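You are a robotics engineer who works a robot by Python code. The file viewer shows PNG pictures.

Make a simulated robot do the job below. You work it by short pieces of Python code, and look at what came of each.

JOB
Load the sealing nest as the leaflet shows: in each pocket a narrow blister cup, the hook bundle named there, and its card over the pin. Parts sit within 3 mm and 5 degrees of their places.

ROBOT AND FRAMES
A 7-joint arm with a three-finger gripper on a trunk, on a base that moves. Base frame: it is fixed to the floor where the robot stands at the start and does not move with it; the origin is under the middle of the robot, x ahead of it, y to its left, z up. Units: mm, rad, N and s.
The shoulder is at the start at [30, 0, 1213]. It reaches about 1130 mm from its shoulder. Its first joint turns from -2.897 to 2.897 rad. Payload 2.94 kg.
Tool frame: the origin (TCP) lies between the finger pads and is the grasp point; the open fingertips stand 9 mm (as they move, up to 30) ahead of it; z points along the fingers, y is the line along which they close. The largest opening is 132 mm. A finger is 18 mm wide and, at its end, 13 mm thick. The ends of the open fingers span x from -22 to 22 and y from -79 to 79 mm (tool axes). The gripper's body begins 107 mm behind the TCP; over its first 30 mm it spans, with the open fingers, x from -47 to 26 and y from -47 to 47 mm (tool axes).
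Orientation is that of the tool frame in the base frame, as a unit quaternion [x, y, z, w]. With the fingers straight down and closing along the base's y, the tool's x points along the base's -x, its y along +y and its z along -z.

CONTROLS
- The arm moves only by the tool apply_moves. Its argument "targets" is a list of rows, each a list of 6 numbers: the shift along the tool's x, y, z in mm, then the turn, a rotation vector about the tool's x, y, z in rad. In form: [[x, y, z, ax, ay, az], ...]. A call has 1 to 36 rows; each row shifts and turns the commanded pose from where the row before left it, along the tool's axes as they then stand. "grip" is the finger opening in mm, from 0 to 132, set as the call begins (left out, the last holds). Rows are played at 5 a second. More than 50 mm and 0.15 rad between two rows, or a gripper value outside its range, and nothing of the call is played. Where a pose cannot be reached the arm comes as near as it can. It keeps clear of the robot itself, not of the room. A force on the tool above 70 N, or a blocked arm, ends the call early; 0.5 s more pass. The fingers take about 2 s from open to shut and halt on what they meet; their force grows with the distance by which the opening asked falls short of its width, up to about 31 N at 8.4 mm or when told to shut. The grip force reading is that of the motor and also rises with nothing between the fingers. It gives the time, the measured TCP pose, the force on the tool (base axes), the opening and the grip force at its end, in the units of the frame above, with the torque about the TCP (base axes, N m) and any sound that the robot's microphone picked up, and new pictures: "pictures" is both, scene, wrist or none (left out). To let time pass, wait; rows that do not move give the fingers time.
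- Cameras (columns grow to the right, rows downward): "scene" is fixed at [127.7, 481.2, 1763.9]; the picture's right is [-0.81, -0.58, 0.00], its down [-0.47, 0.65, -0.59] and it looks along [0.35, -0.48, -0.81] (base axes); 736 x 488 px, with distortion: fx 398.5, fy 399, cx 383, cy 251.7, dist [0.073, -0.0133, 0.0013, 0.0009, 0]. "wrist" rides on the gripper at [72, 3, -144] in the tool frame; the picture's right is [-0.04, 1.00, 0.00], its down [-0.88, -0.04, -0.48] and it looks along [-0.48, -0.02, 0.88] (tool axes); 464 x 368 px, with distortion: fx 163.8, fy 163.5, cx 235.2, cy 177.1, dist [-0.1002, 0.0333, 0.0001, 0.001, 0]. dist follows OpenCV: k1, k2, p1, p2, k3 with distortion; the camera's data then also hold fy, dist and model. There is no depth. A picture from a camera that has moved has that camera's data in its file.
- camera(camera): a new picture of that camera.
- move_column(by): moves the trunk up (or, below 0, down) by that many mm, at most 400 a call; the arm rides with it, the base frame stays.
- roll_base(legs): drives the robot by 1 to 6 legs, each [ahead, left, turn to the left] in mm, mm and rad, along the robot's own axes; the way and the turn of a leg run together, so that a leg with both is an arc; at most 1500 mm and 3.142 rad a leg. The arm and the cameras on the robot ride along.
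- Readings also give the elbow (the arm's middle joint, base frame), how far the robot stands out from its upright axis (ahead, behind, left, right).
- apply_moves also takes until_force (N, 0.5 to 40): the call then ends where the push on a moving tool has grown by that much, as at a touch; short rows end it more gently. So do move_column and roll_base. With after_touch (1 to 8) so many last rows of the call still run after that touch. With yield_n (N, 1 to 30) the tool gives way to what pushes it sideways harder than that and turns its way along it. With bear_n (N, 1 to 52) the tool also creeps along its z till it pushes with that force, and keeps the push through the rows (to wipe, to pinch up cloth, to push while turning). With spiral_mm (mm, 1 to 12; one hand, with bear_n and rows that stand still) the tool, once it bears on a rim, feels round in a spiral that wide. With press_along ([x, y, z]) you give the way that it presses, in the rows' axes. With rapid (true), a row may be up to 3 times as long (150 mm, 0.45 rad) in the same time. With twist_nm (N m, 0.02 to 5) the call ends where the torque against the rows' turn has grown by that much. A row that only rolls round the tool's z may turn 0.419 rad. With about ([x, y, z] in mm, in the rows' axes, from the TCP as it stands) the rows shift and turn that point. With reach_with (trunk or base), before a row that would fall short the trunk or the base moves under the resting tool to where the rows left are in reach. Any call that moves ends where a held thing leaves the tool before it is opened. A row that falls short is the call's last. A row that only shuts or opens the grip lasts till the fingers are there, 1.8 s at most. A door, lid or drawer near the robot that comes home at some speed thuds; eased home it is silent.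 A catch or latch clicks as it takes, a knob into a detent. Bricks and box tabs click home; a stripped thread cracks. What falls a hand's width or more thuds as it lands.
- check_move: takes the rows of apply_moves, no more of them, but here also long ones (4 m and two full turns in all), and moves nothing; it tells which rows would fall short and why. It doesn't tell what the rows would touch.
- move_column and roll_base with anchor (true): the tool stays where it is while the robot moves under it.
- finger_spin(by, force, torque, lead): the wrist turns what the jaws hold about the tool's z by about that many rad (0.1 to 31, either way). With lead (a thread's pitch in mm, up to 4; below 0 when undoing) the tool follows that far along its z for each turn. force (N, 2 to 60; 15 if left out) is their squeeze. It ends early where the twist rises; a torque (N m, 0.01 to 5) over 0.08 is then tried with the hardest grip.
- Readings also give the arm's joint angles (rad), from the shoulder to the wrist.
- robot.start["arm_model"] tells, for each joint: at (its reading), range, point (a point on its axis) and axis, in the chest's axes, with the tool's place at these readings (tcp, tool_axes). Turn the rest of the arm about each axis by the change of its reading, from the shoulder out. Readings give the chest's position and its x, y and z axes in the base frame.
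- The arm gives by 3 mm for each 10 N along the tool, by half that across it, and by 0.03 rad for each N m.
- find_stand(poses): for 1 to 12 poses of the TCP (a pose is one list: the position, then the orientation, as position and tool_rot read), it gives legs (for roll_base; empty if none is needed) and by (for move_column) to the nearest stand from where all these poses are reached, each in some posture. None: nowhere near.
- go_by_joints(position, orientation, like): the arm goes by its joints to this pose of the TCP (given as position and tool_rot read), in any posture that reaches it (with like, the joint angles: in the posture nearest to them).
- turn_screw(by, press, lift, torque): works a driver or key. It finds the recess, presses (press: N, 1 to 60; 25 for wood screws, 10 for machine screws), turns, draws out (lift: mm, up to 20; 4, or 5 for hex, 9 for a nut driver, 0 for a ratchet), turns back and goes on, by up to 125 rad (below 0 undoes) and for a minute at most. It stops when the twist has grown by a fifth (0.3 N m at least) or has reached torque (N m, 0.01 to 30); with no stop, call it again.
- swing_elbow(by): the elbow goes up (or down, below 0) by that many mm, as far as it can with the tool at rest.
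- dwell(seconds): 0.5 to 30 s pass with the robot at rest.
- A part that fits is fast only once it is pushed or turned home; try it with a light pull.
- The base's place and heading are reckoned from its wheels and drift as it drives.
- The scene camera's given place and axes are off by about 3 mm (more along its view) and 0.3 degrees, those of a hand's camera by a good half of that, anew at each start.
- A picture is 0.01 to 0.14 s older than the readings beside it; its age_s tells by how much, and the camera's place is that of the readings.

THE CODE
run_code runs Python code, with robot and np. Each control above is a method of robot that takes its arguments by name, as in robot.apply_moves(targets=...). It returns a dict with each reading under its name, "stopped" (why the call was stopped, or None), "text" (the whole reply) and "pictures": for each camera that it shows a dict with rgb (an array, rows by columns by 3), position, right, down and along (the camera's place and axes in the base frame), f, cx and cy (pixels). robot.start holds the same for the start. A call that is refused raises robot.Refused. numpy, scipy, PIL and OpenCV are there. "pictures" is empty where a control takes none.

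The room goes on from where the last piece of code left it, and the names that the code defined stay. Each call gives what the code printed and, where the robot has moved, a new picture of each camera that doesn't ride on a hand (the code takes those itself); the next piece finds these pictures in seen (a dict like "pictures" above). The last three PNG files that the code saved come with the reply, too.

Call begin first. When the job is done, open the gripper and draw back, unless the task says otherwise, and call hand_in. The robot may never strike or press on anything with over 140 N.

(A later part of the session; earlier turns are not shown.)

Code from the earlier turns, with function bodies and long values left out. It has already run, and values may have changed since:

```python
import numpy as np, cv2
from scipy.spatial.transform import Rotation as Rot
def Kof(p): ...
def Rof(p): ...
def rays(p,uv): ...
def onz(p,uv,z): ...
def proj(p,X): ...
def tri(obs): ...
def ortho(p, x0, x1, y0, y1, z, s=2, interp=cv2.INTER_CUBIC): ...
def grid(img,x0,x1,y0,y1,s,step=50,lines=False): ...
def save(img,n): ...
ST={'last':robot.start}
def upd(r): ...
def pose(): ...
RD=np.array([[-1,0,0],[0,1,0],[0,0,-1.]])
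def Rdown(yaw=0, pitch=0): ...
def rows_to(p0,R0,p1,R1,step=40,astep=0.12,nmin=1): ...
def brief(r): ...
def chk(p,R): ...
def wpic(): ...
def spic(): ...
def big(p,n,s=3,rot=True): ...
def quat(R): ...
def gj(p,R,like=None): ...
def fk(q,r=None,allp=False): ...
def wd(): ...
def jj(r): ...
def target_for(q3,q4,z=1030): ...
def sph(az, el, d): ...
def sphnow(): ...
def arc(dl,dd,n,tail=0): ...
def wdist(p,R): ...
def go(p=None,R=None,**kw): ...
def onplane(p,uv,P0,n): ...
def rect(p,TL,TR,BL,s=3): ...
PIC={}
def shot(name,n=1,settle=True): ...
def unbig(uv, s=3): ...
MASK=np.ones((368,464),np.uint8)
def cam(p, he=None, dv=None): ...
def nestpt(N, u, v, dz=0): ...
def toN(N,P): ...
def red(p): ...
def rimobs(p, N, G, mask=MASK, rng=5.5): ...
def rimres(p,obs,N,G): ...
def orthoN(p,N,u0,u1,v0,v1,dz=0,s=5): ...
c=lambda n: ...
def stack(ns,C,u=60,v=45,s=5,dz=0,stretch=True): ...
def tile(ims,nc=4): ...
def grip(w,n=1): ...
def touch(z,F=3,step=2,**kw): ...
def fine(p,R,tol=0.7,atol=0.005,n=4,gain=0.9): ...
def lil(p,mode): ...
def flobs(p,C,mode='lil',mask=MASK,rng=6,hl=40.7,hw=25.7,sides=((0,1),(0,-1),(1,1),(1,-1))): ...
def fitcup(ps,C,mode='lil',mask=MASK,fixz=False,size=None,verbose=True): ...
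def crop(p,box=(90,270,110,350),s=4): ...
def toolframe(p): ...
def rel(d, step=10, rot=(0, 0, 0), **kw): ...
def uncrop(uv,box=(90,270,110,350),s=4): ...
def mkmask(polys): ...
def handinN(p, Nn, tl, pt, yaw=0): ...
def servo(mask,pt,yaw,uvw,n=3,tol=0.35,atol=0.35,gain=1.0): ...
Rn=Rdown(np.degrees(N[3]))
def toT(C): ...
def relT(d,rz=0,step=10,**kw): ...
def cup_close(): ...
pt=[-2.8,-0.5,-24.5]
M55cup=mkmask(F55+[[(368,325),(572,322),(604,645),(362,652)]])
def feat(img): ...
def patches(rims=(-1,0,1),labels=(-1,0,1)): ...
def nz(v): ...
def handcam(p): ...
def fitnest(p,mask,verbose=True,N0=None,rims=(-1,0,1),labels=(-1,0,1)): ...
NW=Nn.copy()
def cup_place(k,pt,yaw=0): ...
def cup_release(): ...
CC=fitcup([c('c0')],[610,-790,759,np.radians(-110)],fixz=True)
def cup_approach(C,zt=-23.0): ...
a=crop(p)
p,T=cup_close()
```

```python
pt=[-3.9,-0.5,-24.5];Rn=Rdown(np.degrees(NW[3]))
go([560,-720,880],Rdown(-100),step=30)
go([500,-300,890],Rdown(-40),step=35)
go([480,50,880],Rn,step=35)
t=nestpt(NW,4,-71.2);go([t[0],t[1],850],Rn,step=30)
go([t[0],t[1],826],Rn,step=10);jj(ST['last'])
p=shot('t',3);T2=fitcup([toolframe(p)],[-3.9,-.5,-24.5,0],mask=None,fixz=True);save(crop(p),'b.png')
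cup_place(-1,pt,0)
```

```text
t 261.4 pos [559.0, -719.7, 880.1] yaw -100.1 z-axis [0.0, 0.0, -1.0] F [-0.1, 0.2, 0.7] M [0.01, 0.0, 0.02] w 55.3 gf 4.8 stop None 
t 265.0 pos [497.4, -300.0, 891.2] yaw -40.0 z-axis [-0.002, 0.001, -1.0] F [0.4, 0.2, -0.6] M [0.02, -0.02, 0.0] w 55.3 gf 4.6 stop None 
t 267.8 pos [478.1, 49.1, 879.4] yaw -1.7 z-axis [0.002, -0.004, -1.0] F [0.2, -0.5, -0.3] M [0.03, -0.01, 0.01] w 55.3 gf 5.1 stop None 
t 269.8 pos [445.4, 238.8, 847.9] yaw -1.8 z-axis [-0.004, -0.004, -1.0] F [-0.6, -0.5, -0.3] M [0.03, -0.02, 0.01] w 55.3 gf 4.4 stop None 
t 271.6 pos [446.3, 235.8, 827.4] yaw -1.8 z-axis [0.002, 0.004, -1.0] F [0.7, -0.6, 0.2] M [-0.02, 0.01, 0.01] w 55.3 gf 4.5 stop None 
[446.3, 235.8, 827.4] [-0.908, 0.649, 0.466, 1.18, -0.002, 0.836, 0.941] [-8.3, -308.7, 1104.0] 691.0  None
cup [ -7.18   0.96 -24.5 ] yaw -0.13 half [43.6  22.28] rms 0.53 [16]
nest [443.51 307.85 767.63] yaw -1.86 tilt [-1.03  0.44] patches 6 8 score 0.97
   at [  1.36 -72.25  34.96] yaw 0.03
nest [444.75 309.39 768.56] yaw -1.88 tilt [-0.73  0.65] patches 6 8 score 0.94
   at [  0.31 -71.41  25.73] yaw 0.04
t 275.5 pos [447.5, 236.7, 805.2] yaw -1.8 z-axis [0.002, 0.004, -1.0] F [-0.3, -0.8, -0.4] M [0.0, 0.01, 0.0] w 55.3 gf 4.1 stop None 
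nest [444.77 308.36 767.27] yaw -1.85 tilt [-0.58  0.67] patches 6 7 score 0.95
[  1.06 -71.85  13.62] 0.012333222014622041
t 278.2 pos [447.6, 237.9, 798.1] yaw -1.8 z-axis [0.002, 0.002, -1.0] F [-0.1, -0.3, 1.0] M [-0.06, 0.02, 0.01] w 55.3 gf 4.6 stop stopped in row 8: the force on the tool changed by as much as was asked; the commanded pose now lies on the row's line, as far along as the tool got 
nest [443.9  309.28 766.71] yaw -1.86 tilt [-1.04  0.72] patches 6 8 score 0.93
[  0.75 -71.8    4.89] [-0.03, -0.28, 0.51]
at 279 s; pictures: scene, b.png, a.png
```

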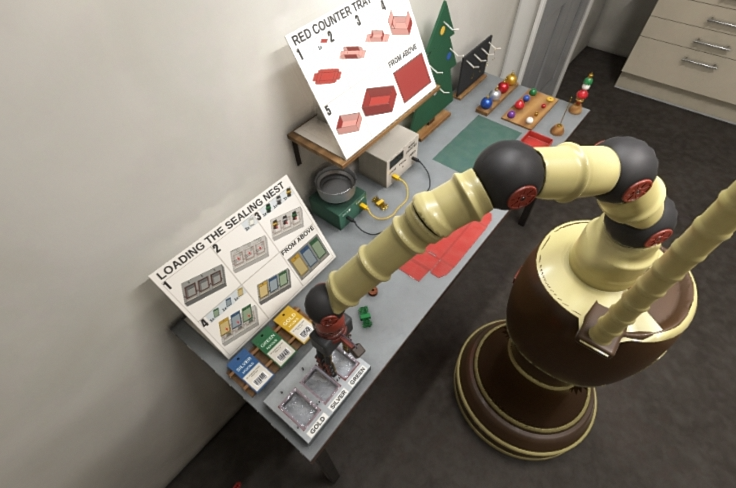

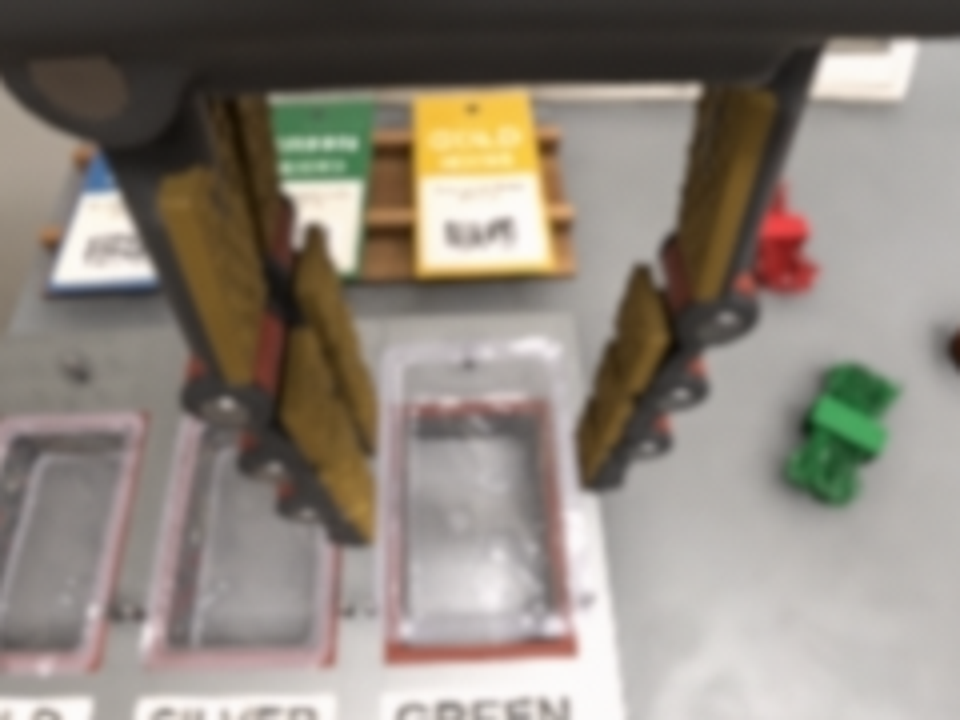

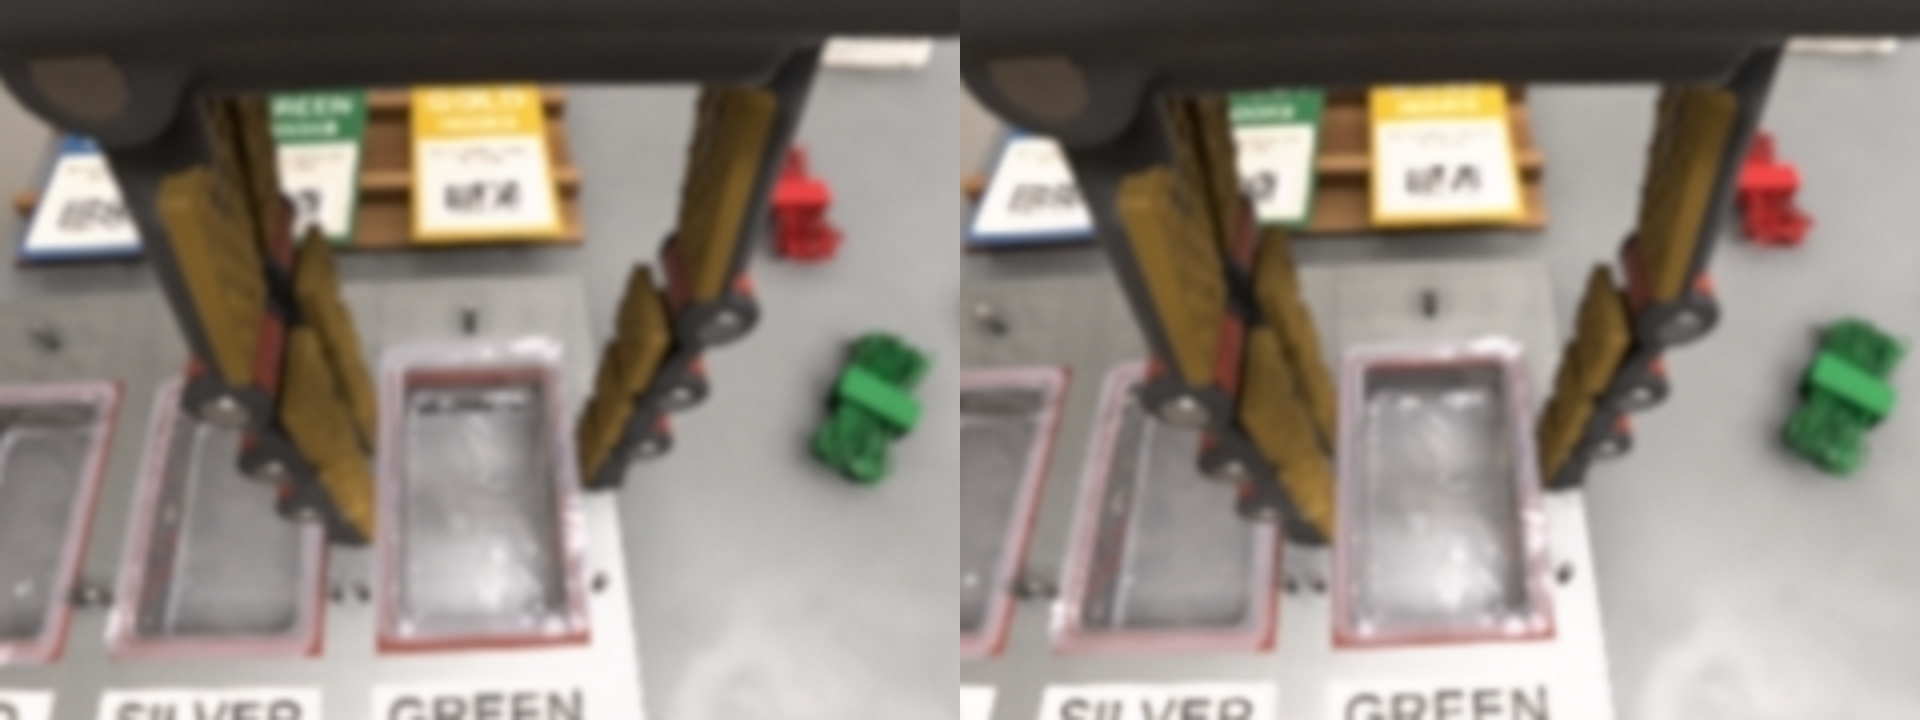

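```python
p=cup_release()
t=nestpt(NW,40,0);go([t[0],t[1],830],Rn)
p=shot('k0',3);Nn,tl=fitnest(p,MASK,rims=())
img,m=orthoN(cam(handcam(p),np.zeros(6),np.r_[0,0,0,tl,0]),Nn,-80,95,-125,125,0,5);save(grid(img,-80,95,-125,125,5,10),'a.png')
go([480,120,850],Rdown(-30))
go([480,85,800],Rdown(-37));p=shot('gr0',3);a=crop(p)
go([445,110,800],Rdown(-37),grip=132);p=shot('gr1',3);b=crop(p)
go([475,85,820],Rdown(-80));p=shot('gr2',3)
go([475,85,815],Rdown(-127));p=shot('gr3',3);cc=crop(p)
go([465,60,815],Rdown(-127));p=shot('gr4',3);d=crop(p)
save(tile([a,b,cc,d],2),'b.png')
```

```text
t 279.3 pos [447.4, 236.1, 799.2] yaw -1.8 z-axis [0.002, 0.004, -1.0] F [1.3, -0.1, 0.6] M [0.05, 0.02, 0.01] w 55.3 gf 4.7 stop None 
t 280.4 pos [447.6, 236.4, 799.4] yaw -1.8 z-axis [0.002, 0.004, -1.0] F [0.0, 0.2, 0.3] M [0.02, 0.03, -0.02] w 61.1 gf 0.0 stop None 
t 282.1 pos [447.2, 236.0, 828.9] yaw -1.8 z-axis [0.002, 0.004, -1.0] F [-0.5, -0.1, 1.0] M [-0.01, 0.02, 0.03] w 61.1 gf 0.1 stop None 
t 283.8 pos [446.8, 236.0, 829.2] yaw -1.8 z-axis [0.004, 0.004, -1.0] F [0.8, -0.1, 0.4] M [0.01, 0.01, -0.03] w 131.9 gf 0.1 stop None 
t 285.4 pos [486.1, 309.8, 830.7] yaw -1.7 z-axis [-0.008, 0.0, -1.0] F [0.7, 0.4, -0.1] M [-0.01, -0.02, 0.01] w 131.9 gf 0.0 stop None 
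nest [445.36 308.85 767.81] yaw -1.75 tilt [-0.2   0.01] patches 6 0 score 0.94
t 287.3 pos [479.3, 118.8, 850.6] yaw -30.4 z-axis [0.006, 0.007, -1.0] F [0.2, 0.8, -0.2] M [-0.02, 0.01, 0.01] w 131.9 gf 0.1 stop None 
t 288.2 pos [477.5, 84.4, 799.4] yaw -36.8 z-axis [-0.004, -0.007, -1.0] F [-0.1, -0.4, 0.3] M [0.03, 0.02, 0.02] w 131.9 gf 0.1 stop None 
t 289.5 pos [447.5, 110.0, 800.3] yaw -37.3 z-axis [0.003, -0.003, -1.0] F [0.2, 0.2, 0.0] M [-0.04, -0.01, -0.02] w 131.9 gf 0.1 stop None 
t 291.7 pos [473.4, 86.3, 820.2] yaw -80.2 z-axis [-0.007, -0.002, -1.0] F [0.5, -0.6, -0.2] M [0.03, 0.0, 0.0] w 131.9 gf 0.1 stop None 
t 294.1 pos [474.1, 85.5, 816.8] yaw -127.3 z-axis [0.004, 0.002, -1.0] F [-0.9, 0.3, -0.2] M [0.0, -0.02, -0.03] w 131.9 gf 0.1 stop None 
t 295.9 pos [467.8, 57.5, 813.9] yaw -127.0 z-axis [0.004, -0.0, -1.0] F [0.2, 0.2, 0.4] M [0.03, 0.0, -0.01] w 131.9 gf 0.1 stop None
at 296 s; pictures: scene, a.png, b.png
```

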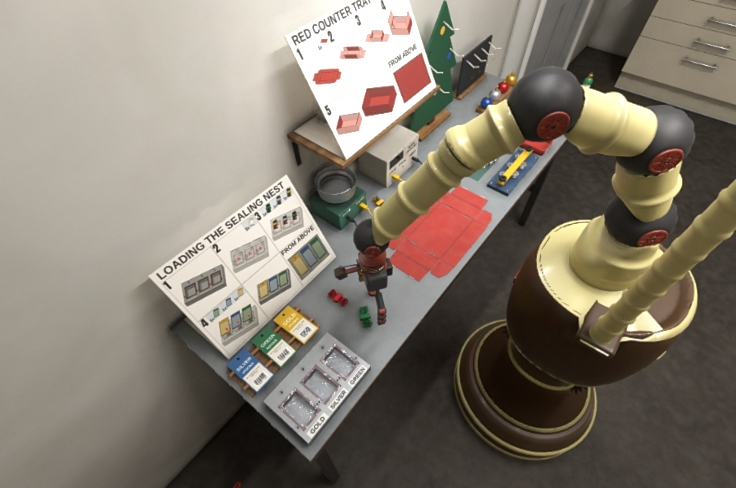

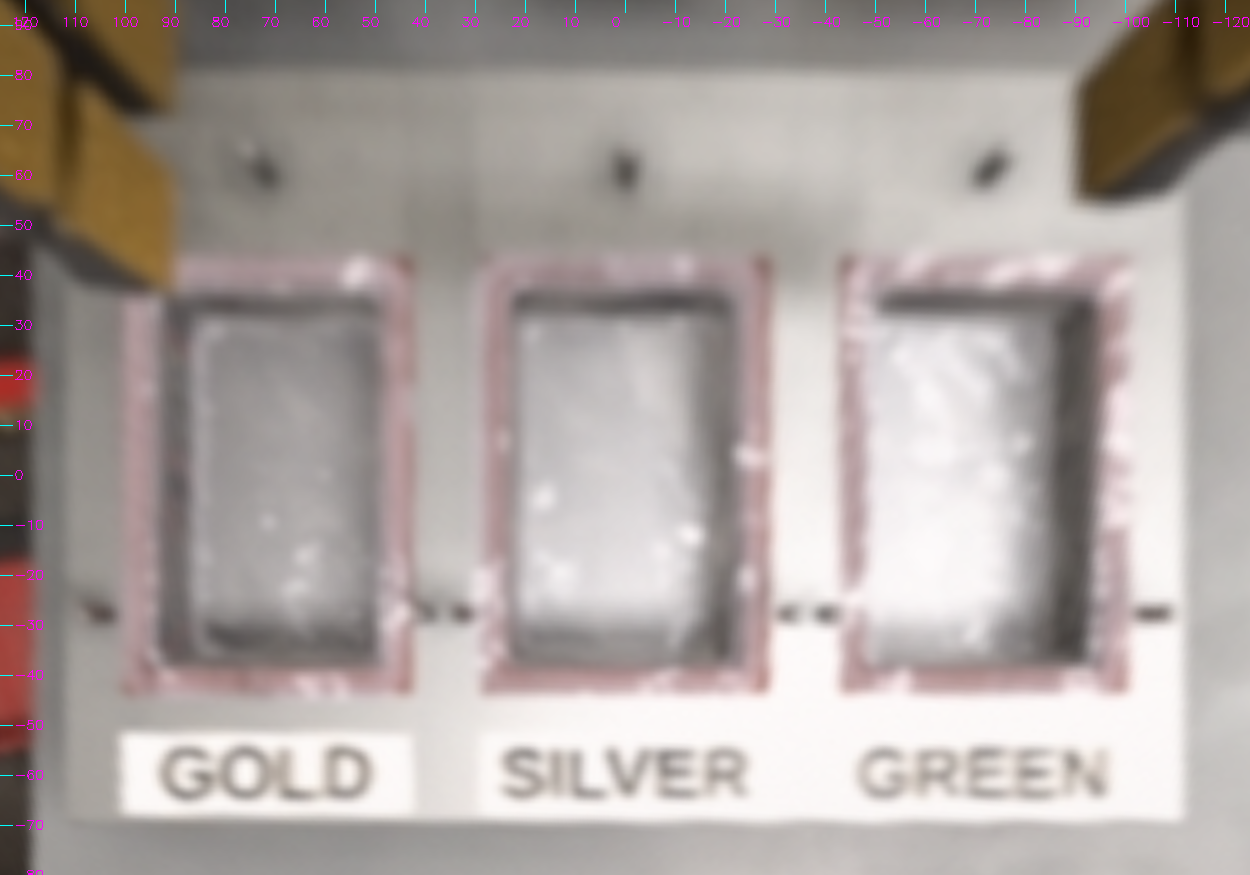

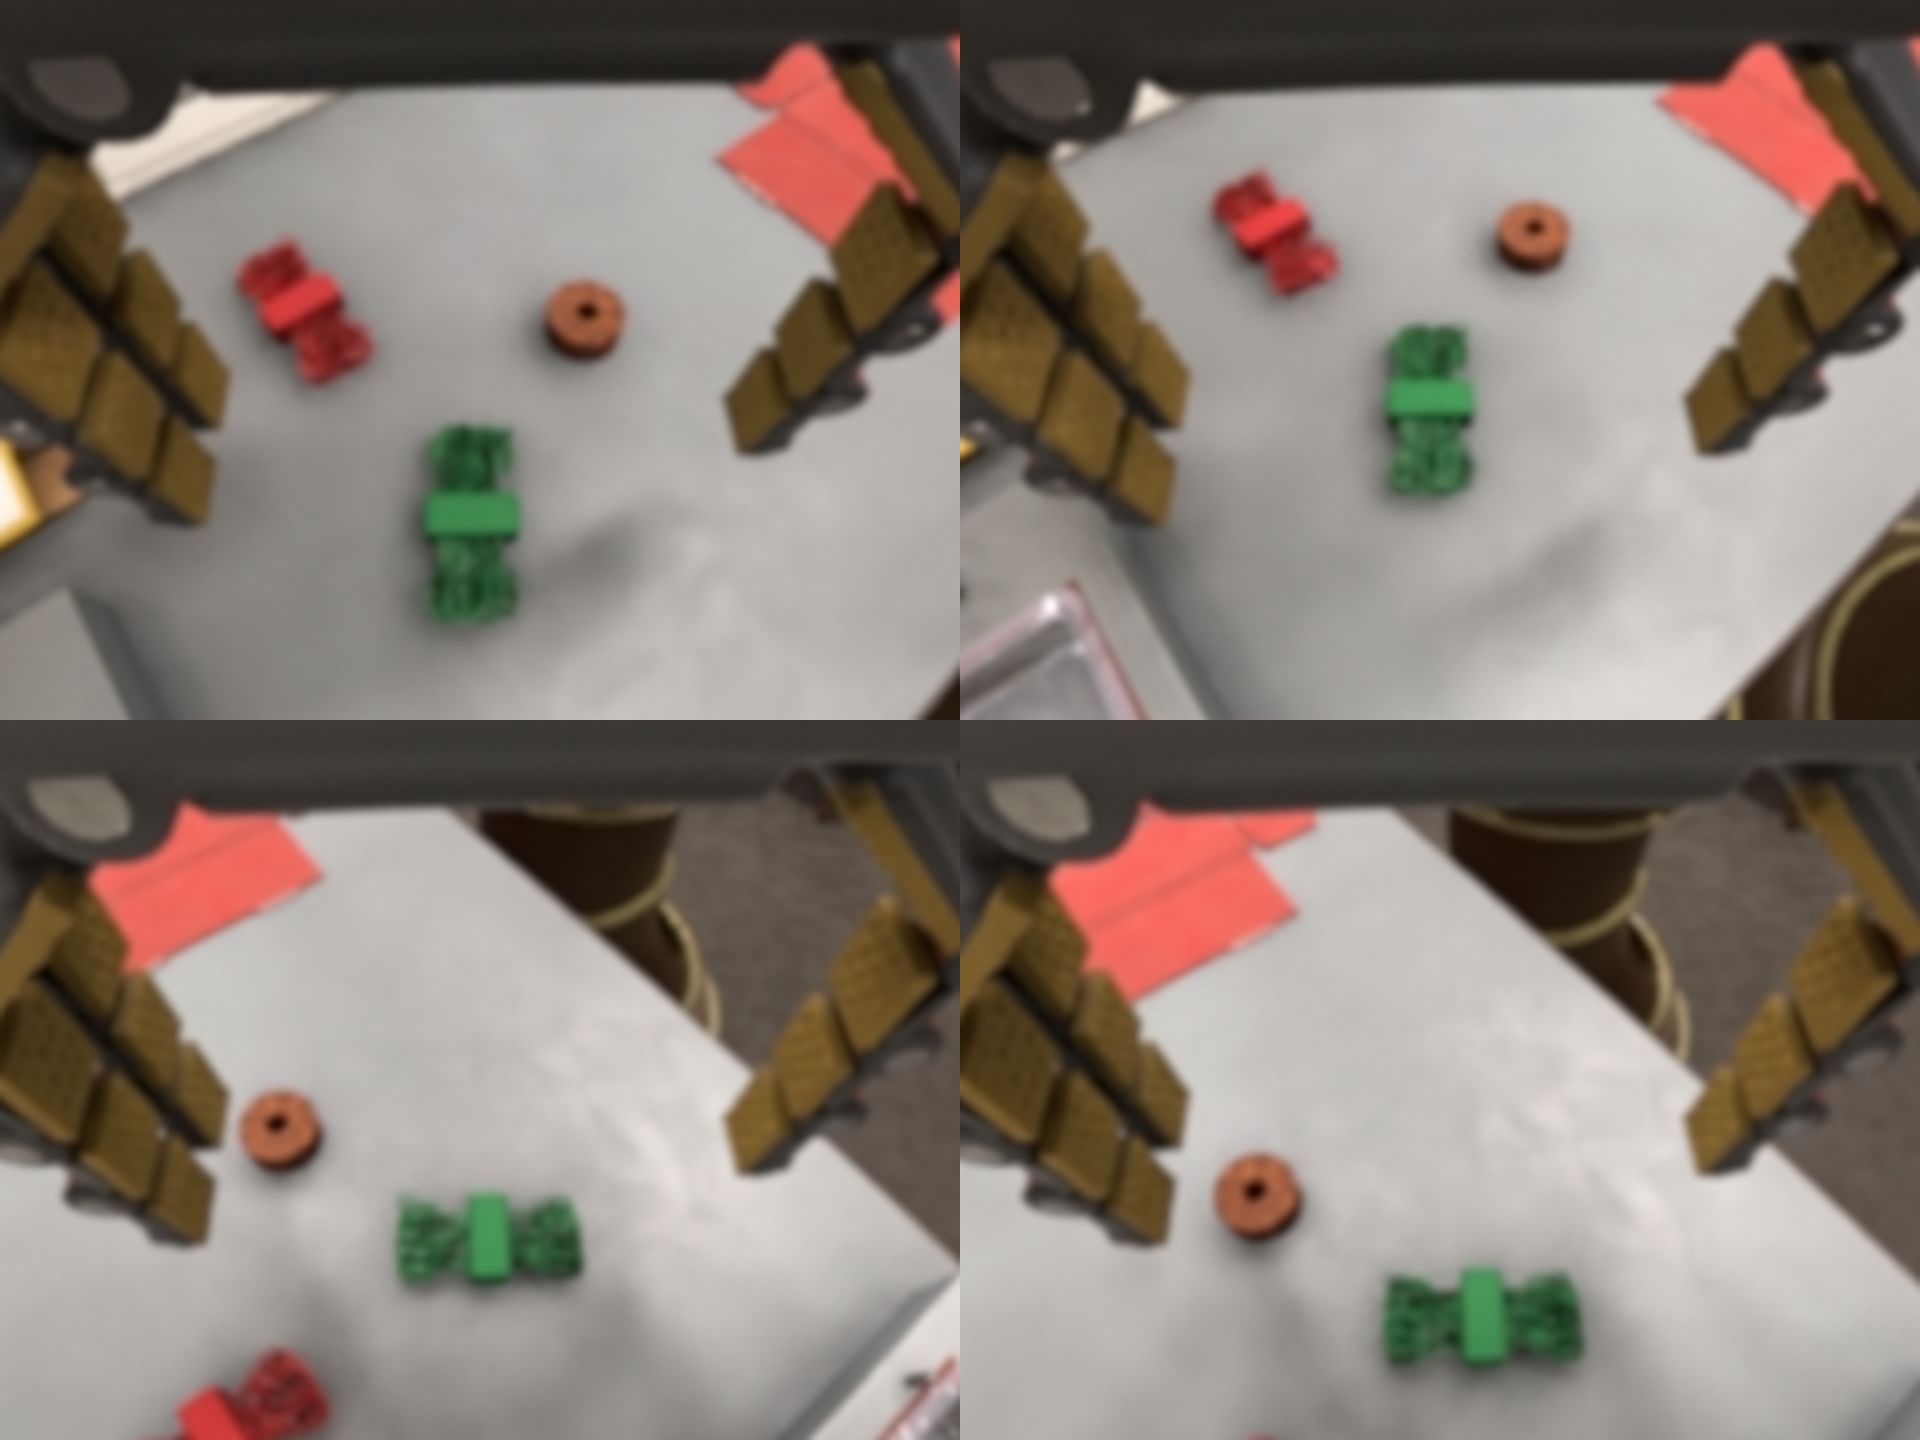

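```python
def hc(n):
    p=PIC[n];a=cam(p);b=handcam(p);q=dict(a);q['position']=(a['position']+b['position'])/2
    R=Rot.from_matrix([Rof(a),Rof(b)]).mean().as_matrix();q['right'],q['down'],q['along']=R.T;return q
X,e=tri([(hc('gr0'),uncrop((472,514))[0]),(hc('gr1'),uncrop((1430-960,398))[0]),(hc('gr3'),uncrop((489,1236-720))[0]),(hc('gr4'),uncrop((1483-960,1314-720))[0])]);print(X,e)
X2,e=tri([(hc('gr0'),uncrop((587,312))[0]),(hc('gr1'),uncrop((1535-960,228))[0]),(hc('gr3'),uncrop((276,1123-720))[0]),(hc('gr4'),uncrop((1255-960,1190-720))[0])]);print(X2,e)
BG=np.r_[X,np.radians(-37)]
save(tile(stack([hc('gr%d'%i) for i in range(5)],BG,u=45,v=30,s=7,stretch=False),3),'a.png')
p=PIC['n7'];im=p['rgb'][::-1,::-1]
save(np.hstack([crop(PIC['n7'],(210,368,0,120),7),crop(PIC['n1'],(180,338,340,460),7)]),'b.png')
```

```text
[473.52  89.34 751.44] [[0.4, 0.2], [-0.2, -0.3], [0.7, 0.2], [-0.6, -0.1]]
[505.91   9.25 752.29] [[0.1, 0.3], [-0.3, -0.0], [0.4, -0.3], [-0.6, 0.0]]
at 296 s; pictures: a.png, b.png
```

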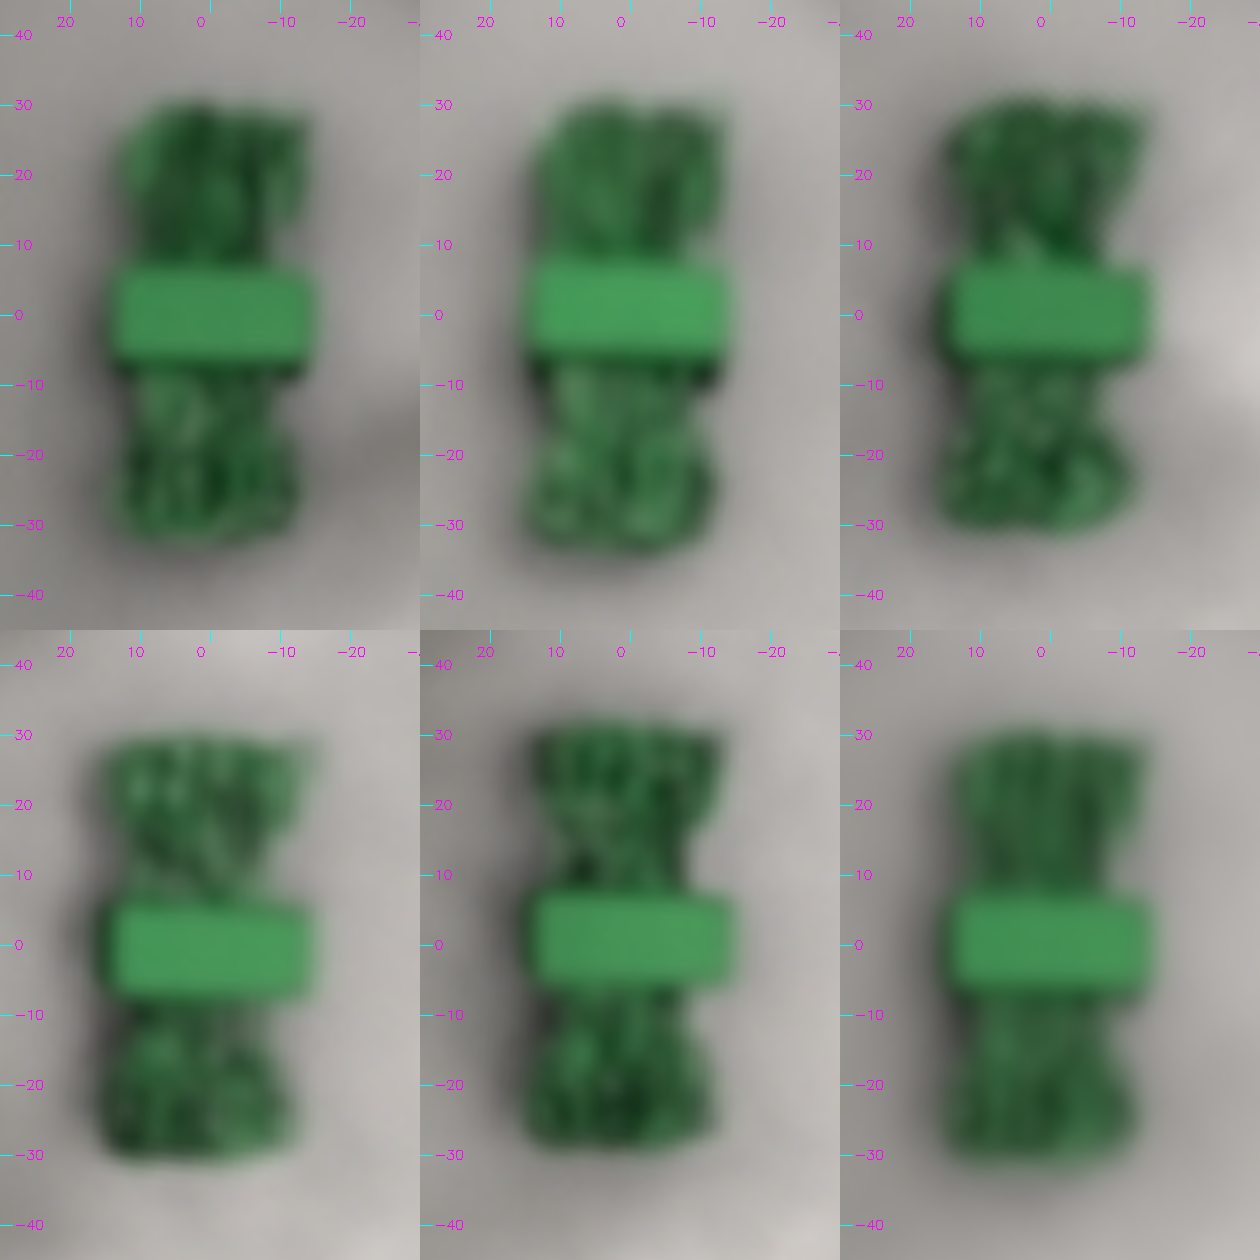

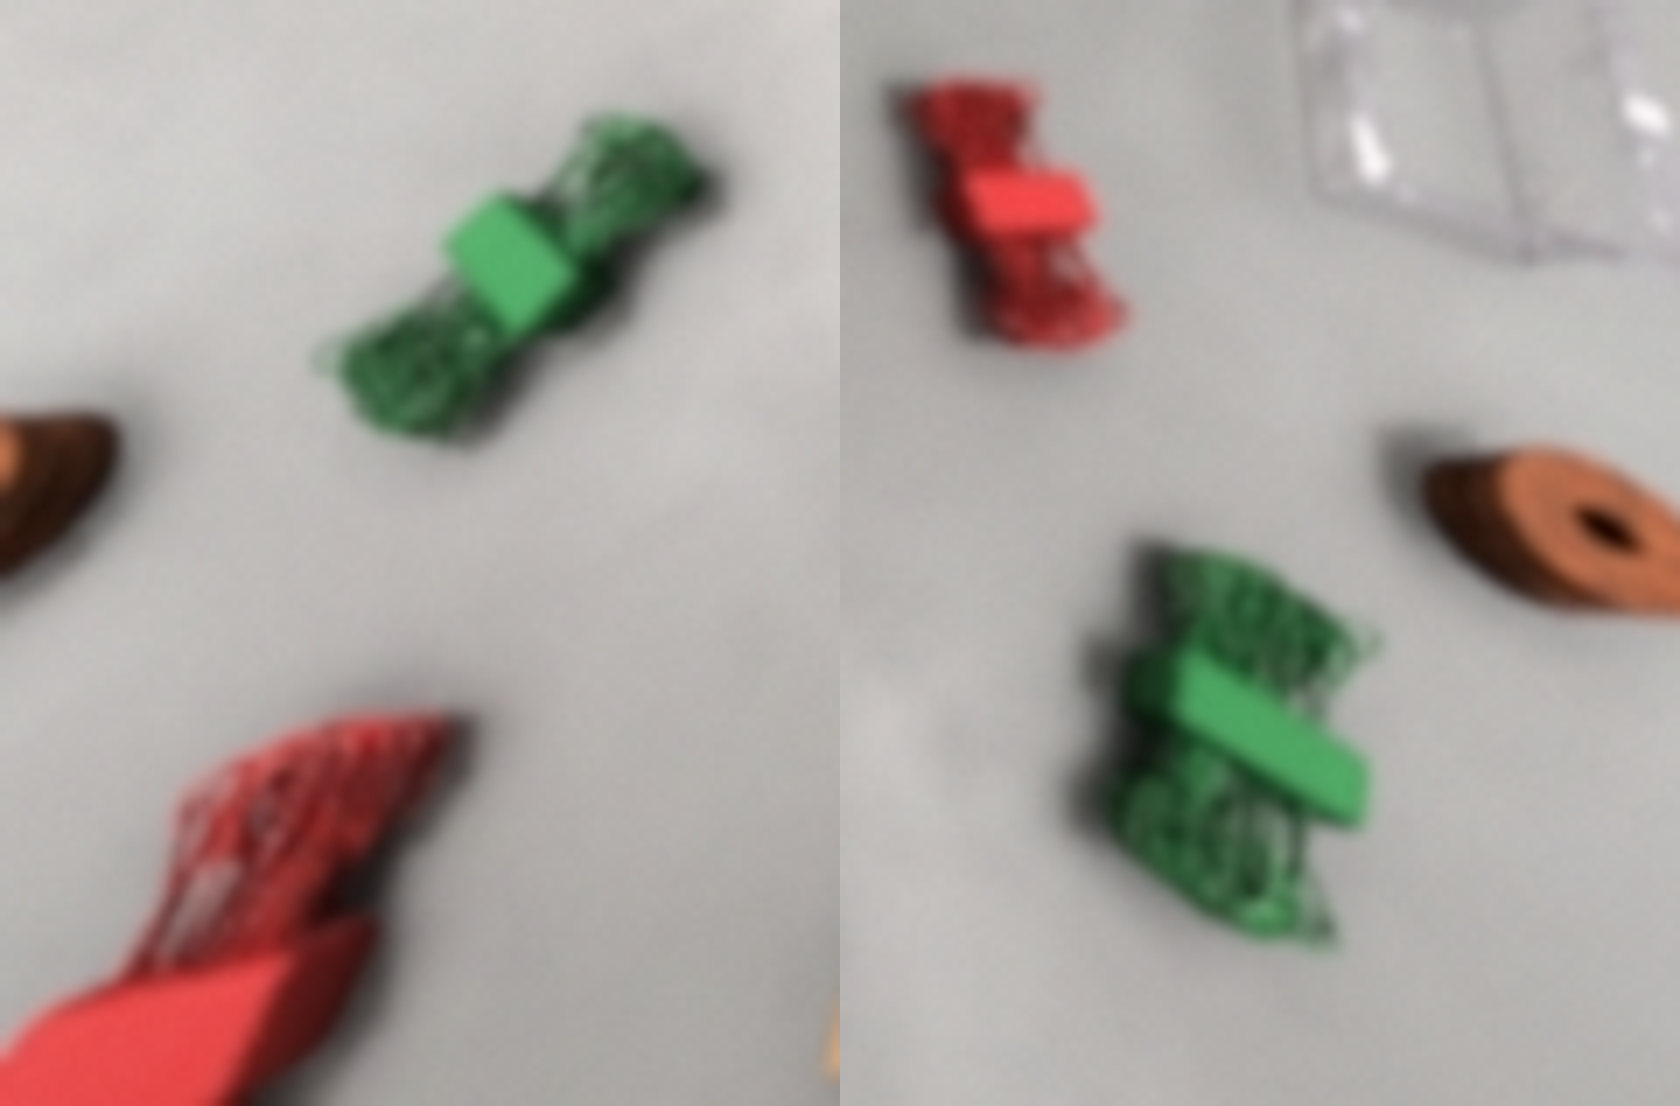

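```python
def tview(p,z,u=45,v=45,s=7,C=None):
    C=np.array([0,0,z,0.]) if C is None else C
    img,m=orthoN(toolframe(p),C,-u,u,-v,v,0,s);img=grid(img,-u,u,-v,v,s,10)
    cv2.line(img,(v*s,0),(v*s,2*u*s),(255,255,0),1);cv2.line(img,(0,u*s),(2*v*s,u*s),(255,255,0),1);return img
BG[3]=np.radians(-38.2)
go([BG[0],BG[1],825],Rdown(-38.2),grip=50);grip(50,2)
go([BG[0],BG[1],792],Rdown(-38.2),step=10)
p=shot('t',3);a=tview(p,751.5-p['tcp'][2]);save(a,'a.png')
```

```text
t 299.4 pos [472.1, 93.1, 827.0] yaw -37.9 z-axis [-0.004, -0.005, -1.0] F [-0.6, 0.4, 1.0] M [0.03, -0.01, -0.02] w 50.0 gf 0.0 stop None 
t 299.9 pos [471.9, 91.1, 826.2] yaw -38.1 z-axis [-0.006, -0.006, -1.0] F [-0.5, -1.2, -0.4] M [-0.01, 0.02, 0.04] w 50.0 gf 0.0 stop None 
t 301.8 pos [473.3, 90.9, 790.3] yaw -38.2 z-axis [0.003, 0.008, -1.0] F [-0.7, 0.0, -0.8] M [-0.01, -0.01, 0.0] w 50.0 gf 0.0 stop None
at 302 s; pictures: scene, a.png
```

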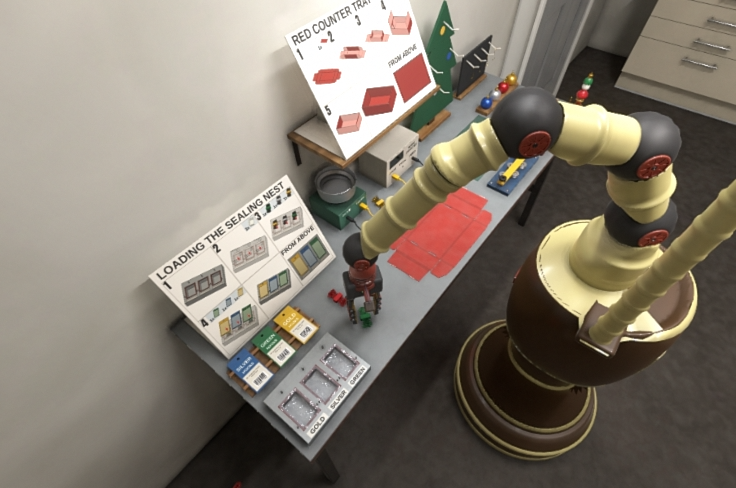

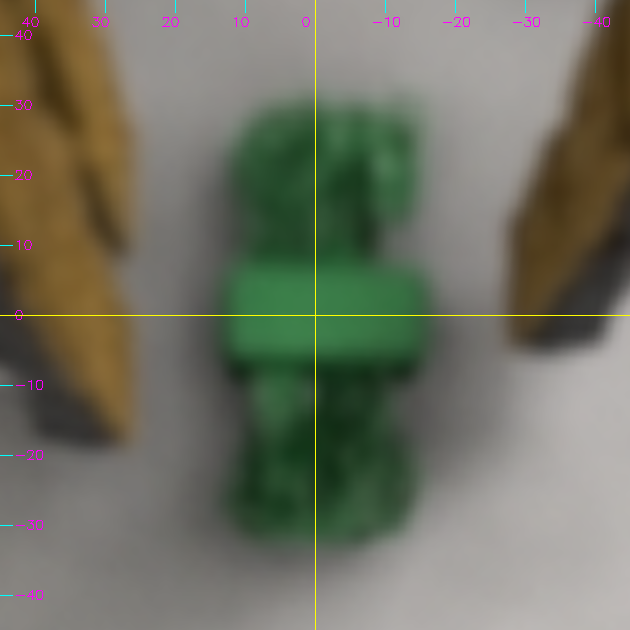

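```python
relT([0.3,-1.3,0])
r=relT([0,0,774-790.5],step=3,until_force=3)
p=shot('t',3);a=tview(p,751.5-p['tcp'][2]);print(p['tcp'])
grip(33,2);r=grip(24,3)
p=shot('t',3);b=tview(p,751.5-p['tcp'][2]);zb=751.5-p['tcp'][2]
save(np.hstack([a,b]),'a.png')
```

```text
t 303.3 pos [474.2, 88.3, 790.3] yaw -38.1 z-axis [0.001, 0.008, -1.0] F [0.2, 0.3, -0.5] M [-0.03, 0.0, -0.01] w 50.0 gf 0.0 stop None 
t 304.9 pos [472.9, 89.4, 773.8] yaw -38.2 z-axis [0.001, 0.01, -1.0] F [0.1, -0.7, -0.1] M [0.01, 0.01, 0.04] w 50.0 gf 0.0 stop None 
[472.9  89.4 774. ]
t 306.6 pos [473.0, 89.7, 774.0] yaw -38.2 z-axis [-0.002, 0.007, -1.0] F [-0.1, -0.9, 0.7] M [-0.03, 0.0, 0.01] w 32.7 gf 0.1 stop None 
t 307.8 pos [473.7, 89.5, 773.9] yaw -38.3 z-axis [-0.004, 0.006, -1.0] F [1.0, 0.1, -0.1] M [0.04, 0.01, -0.01] w 30.1 gf 18.1 stop None
at 308 s; pictures: scene, a.png
```

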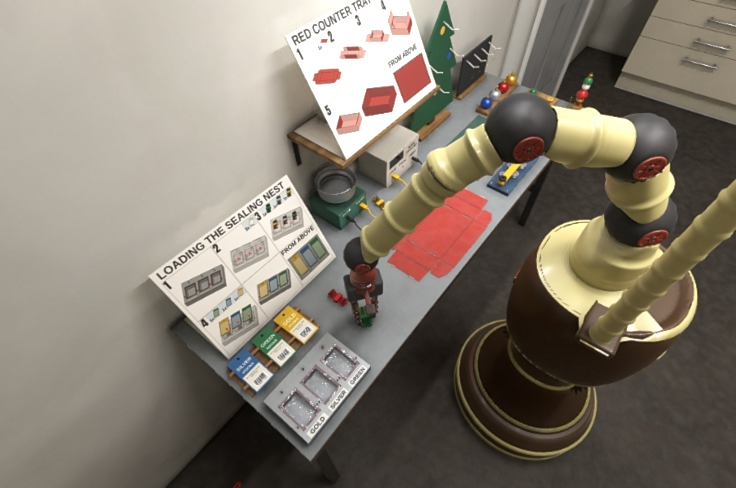

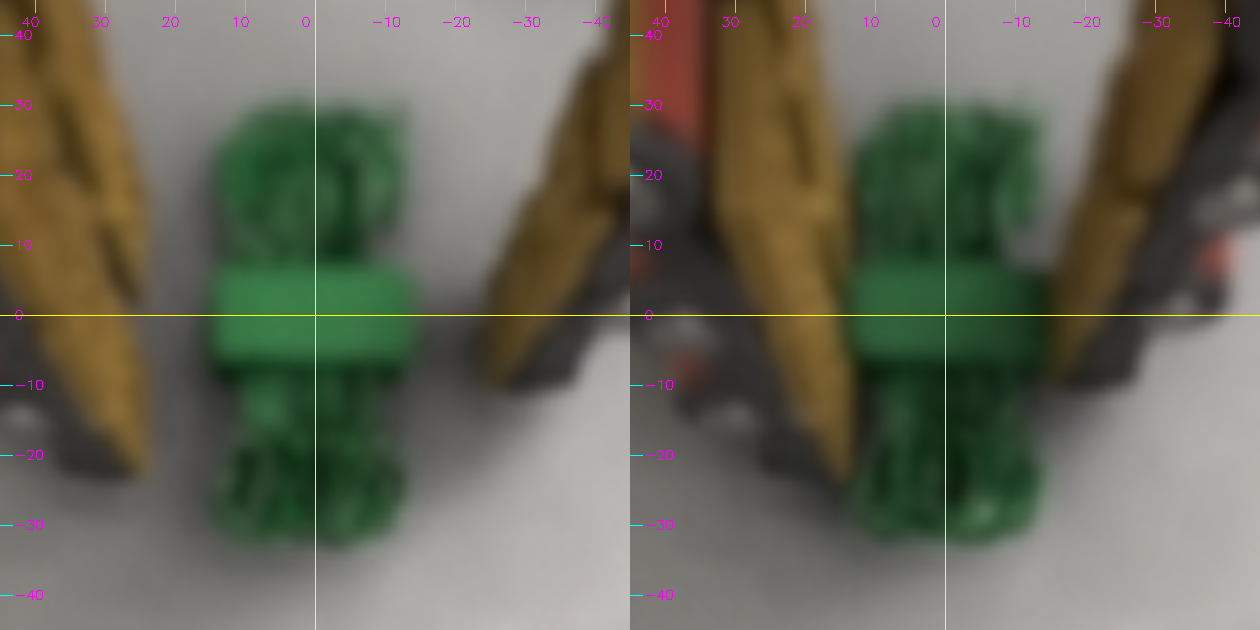

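```python
grip(27.2,3)
rel([0,0,30],step=6)
p=shot('t',3);a=tview(p,zb)
go([465,120,845],Rdown(-25),step=20)
t=nestpt(NW,0,-71.2);go([t[0],t[1],835],Rn,step=20)
go([t[0],t[1],815],Rn,step=10)
p=shot('t',3);b=tview(p,zb);save(np.hstack([a,b]),'a.png');save(crop(p),'b.png')
F28=[[(0,0),(0,140),(130,170),(260,380),(260,420),(300,480),(330,530),(380,555),(435,555),(545,505),(580,500),(625,465),(690,335),(810,30),(660,70),(585,240),(555,260),(530,370),(410,370),(395,220),(330,85)],[(420,360),(530,360),(535,590),(420,590)]]
M28=mkmask(F28)
Nn,tl=fitnest(p,M28,rims=());print(handinN(p,Nn,tl,[0,-0.7,zb]))
```

```text
t 309.1 pos [473.5, 89.0, 774.3] yaw -38.2 z-axis [0.004, 0.011, -1.0] F [0.6, 0.1, 0.9] M [0.02, 0.02, 0.01] w 30.1 gf 8.9 stop None 
t 310.5 pos [474.6, 90.2, 803.6] yaw -38.2 z-axis [0.005, 0.009, -1.0] F [1.1, -0.1, 0.0] M [0.0, 0.03, 0.01] w 30.1 gf 9.4 stop None 
t 312.0 pos [462.6, 118.5, 847.9] yaw -25.2 z-axis [-0.002, -0.008, -1.0] F [0.2, -0.8, -0.2] M [0.0, 0.02, 0.0] w 30.1 gf 10.5 stop None 
t 313.9 pos [442.4, 239.2, 833.9] yaw -1.9 z-axis [-0.004, 0.006, -1.0] F [0.2, 0.2, -0.5] M [0.05, -0.03, -0.01] w 30.1 gf 10.0 stop None 
t 314.8 pos [444.7, 237.7, 815.9] yaw -1.5 z-axis [0.002, -0.002, -1.0] F [-0.1, -0.1, 0.6] M [0.02, 0.0, 0.01] w 30.1 gf 10.2 stop None 
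nest [444.45 308.08 768.31] yaw -1.81 tilt [0.03 0.02] patches 6 0 score 0.94
(array([  1.04, -71.63,  24.19]), np.float64(0.32002944961196617))
at 315 s; pictures: scene, a.png, b.png
```

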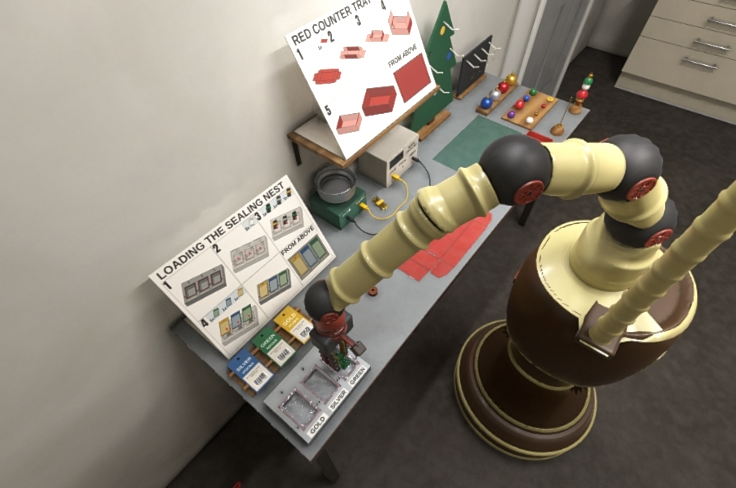

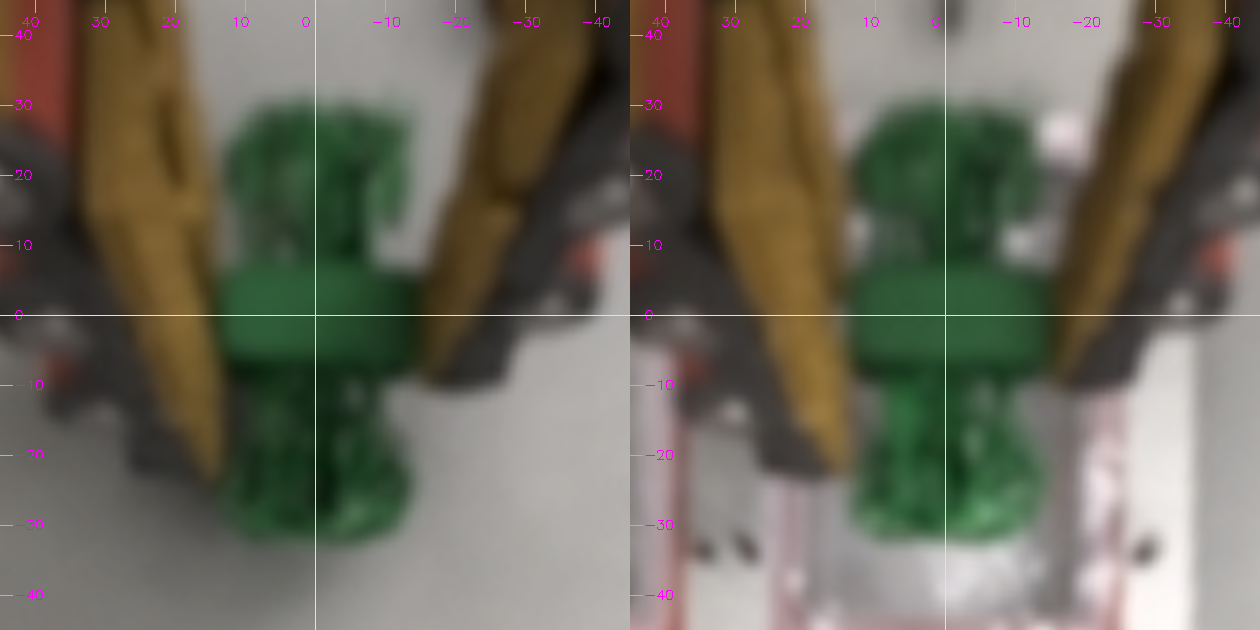

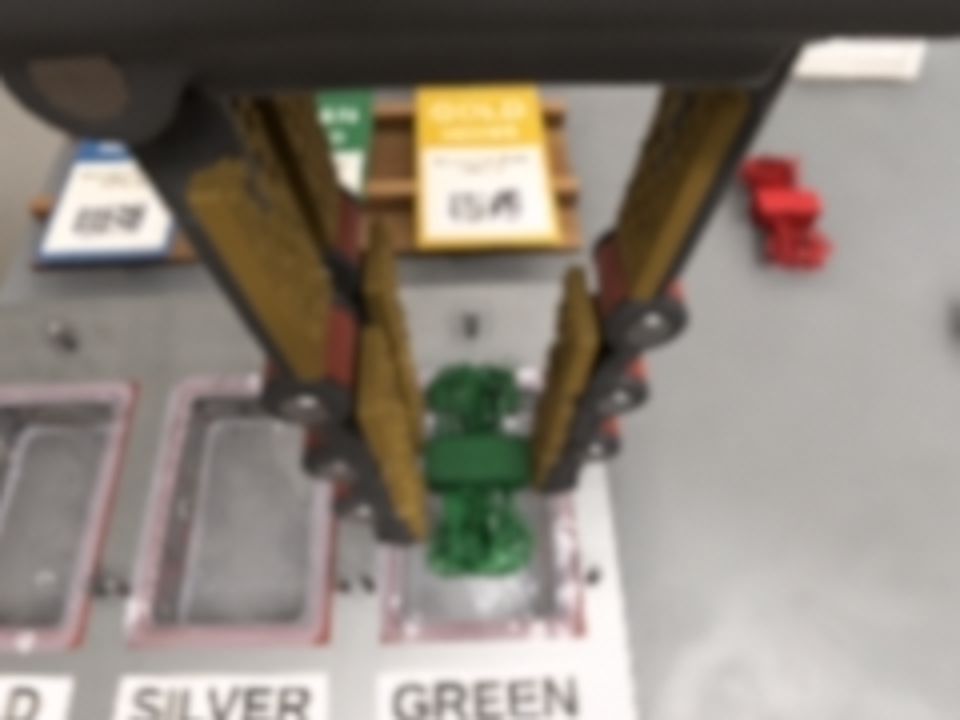

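```python
def servo(mask,pt,yaw,uvw,n=3,tol=0.35,atol=0.35,gain=1.0,rims=()):
    for i in range(n+1):
        p=shot('t',2);Nn,tl=fitnest(p,mask,N0=NW,rims=rims)
        L,a=handinN(p,Nn,tl,pt,yaw);e=np.array(uvw)-L
        print('   at',L,'yaw %.2f'%a)
        if (np.abs(e[:2]).max()<tol and abs(e[2])<1.2 and abs(a)<atol) or i==n: break
        assert np.abs(e).max()<14
        cs,sn=np.cos(Nn[3]),np.sin(Nn[3]);d=np.array([cs*e[0]-sn*e[1],sn*e[0]+cs*e[1],e[2]])
        rz=-np.radians(a);off=p['R']@RD.T@np.array(pt,float)
        d-=np.cross([0,0,rz],off);g=gain if i==0 else 0.75*gain
        p0,R0=pose();r=upd(robot.apply_moves(targets=[[float(x) for x in np.r_[g*R0.T@d,g*R0.T@[0,0,rz]]],[0]*6]))
        assert not r['stopped']
    return p,L
def nestview(p,mask,dz,u0=-70,u1=85,v0=-115,v1=115,s=6,lines=True):
    Nn,tl=fitnest(p,mask,rims=())
    img,m=orthoN(cam(handcam(p),np.zeros(6),np.r_[0,0,0,tl,0]),Nn,u0,u1,v0,v1,dz,s);img=grid(img,u0,u1,v0,v1,s,10)
    if lines:
        for k in(-1,0,1): x=int(round((v1-k*71.7)*s));cv2.line(img,(x,0),(x,img.shape[0]),(255,255,0),1)
        y=int(round(u1*s));cv2.line(img,(0,y),(img.shape[1],y),(255,255,0),1)
    return img
pt=[0.3,-0.9,zb]
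p,L=servo(M28,pt,0,[0,-71.7,15],tol=0.5,atol=0.5)
r=rel([0,0,-9],step=1.5,until_force=2.2)
p=shot('t',2);Nn,tl=fitnest(p,M28,rims=());print(handinN(p,Nn,tl,pt),ST['last'].get('mean force'));save(crop(p),'a.png')
```

```text
nest [444.53 308.07 768.26] yaw -1.81 tilt [0.03 0.01] patches 6 0 score 0.94
   at [  1.36 -71.91  24.34] yaw 0.32
nest [444.49 308.75 767.27] yaw -1.77 tilt [-0.11  0.09] patches 6 0 score 0.95
   at [  0.24 -71.78  15.14] yaw -0.17
t 318.8 pos [442.5, 237.4, 800.5] yaw -1.9 z-axis [0.002, -0.004, -1.0] F [0.3, -0.5, -0.5] M [0.04, 0.02, -0.03] w 30.1 gf 9.7 stop stopped in row 6: the force on the tool changed by as much as was asked; the commanded pose now lies on the row's line, as far along as the tool got 
nest [444.52 307.91 768.38] yaw -1.77 tilt [0.04 0.09] patches 6 0 score 0.93
(array([  0.51, -71.52,   9.42]), np.float64(-0.17375249173386467)) [-0.28, -0.63, 0.88]
at 319 s; pictures: scene, a.png
```

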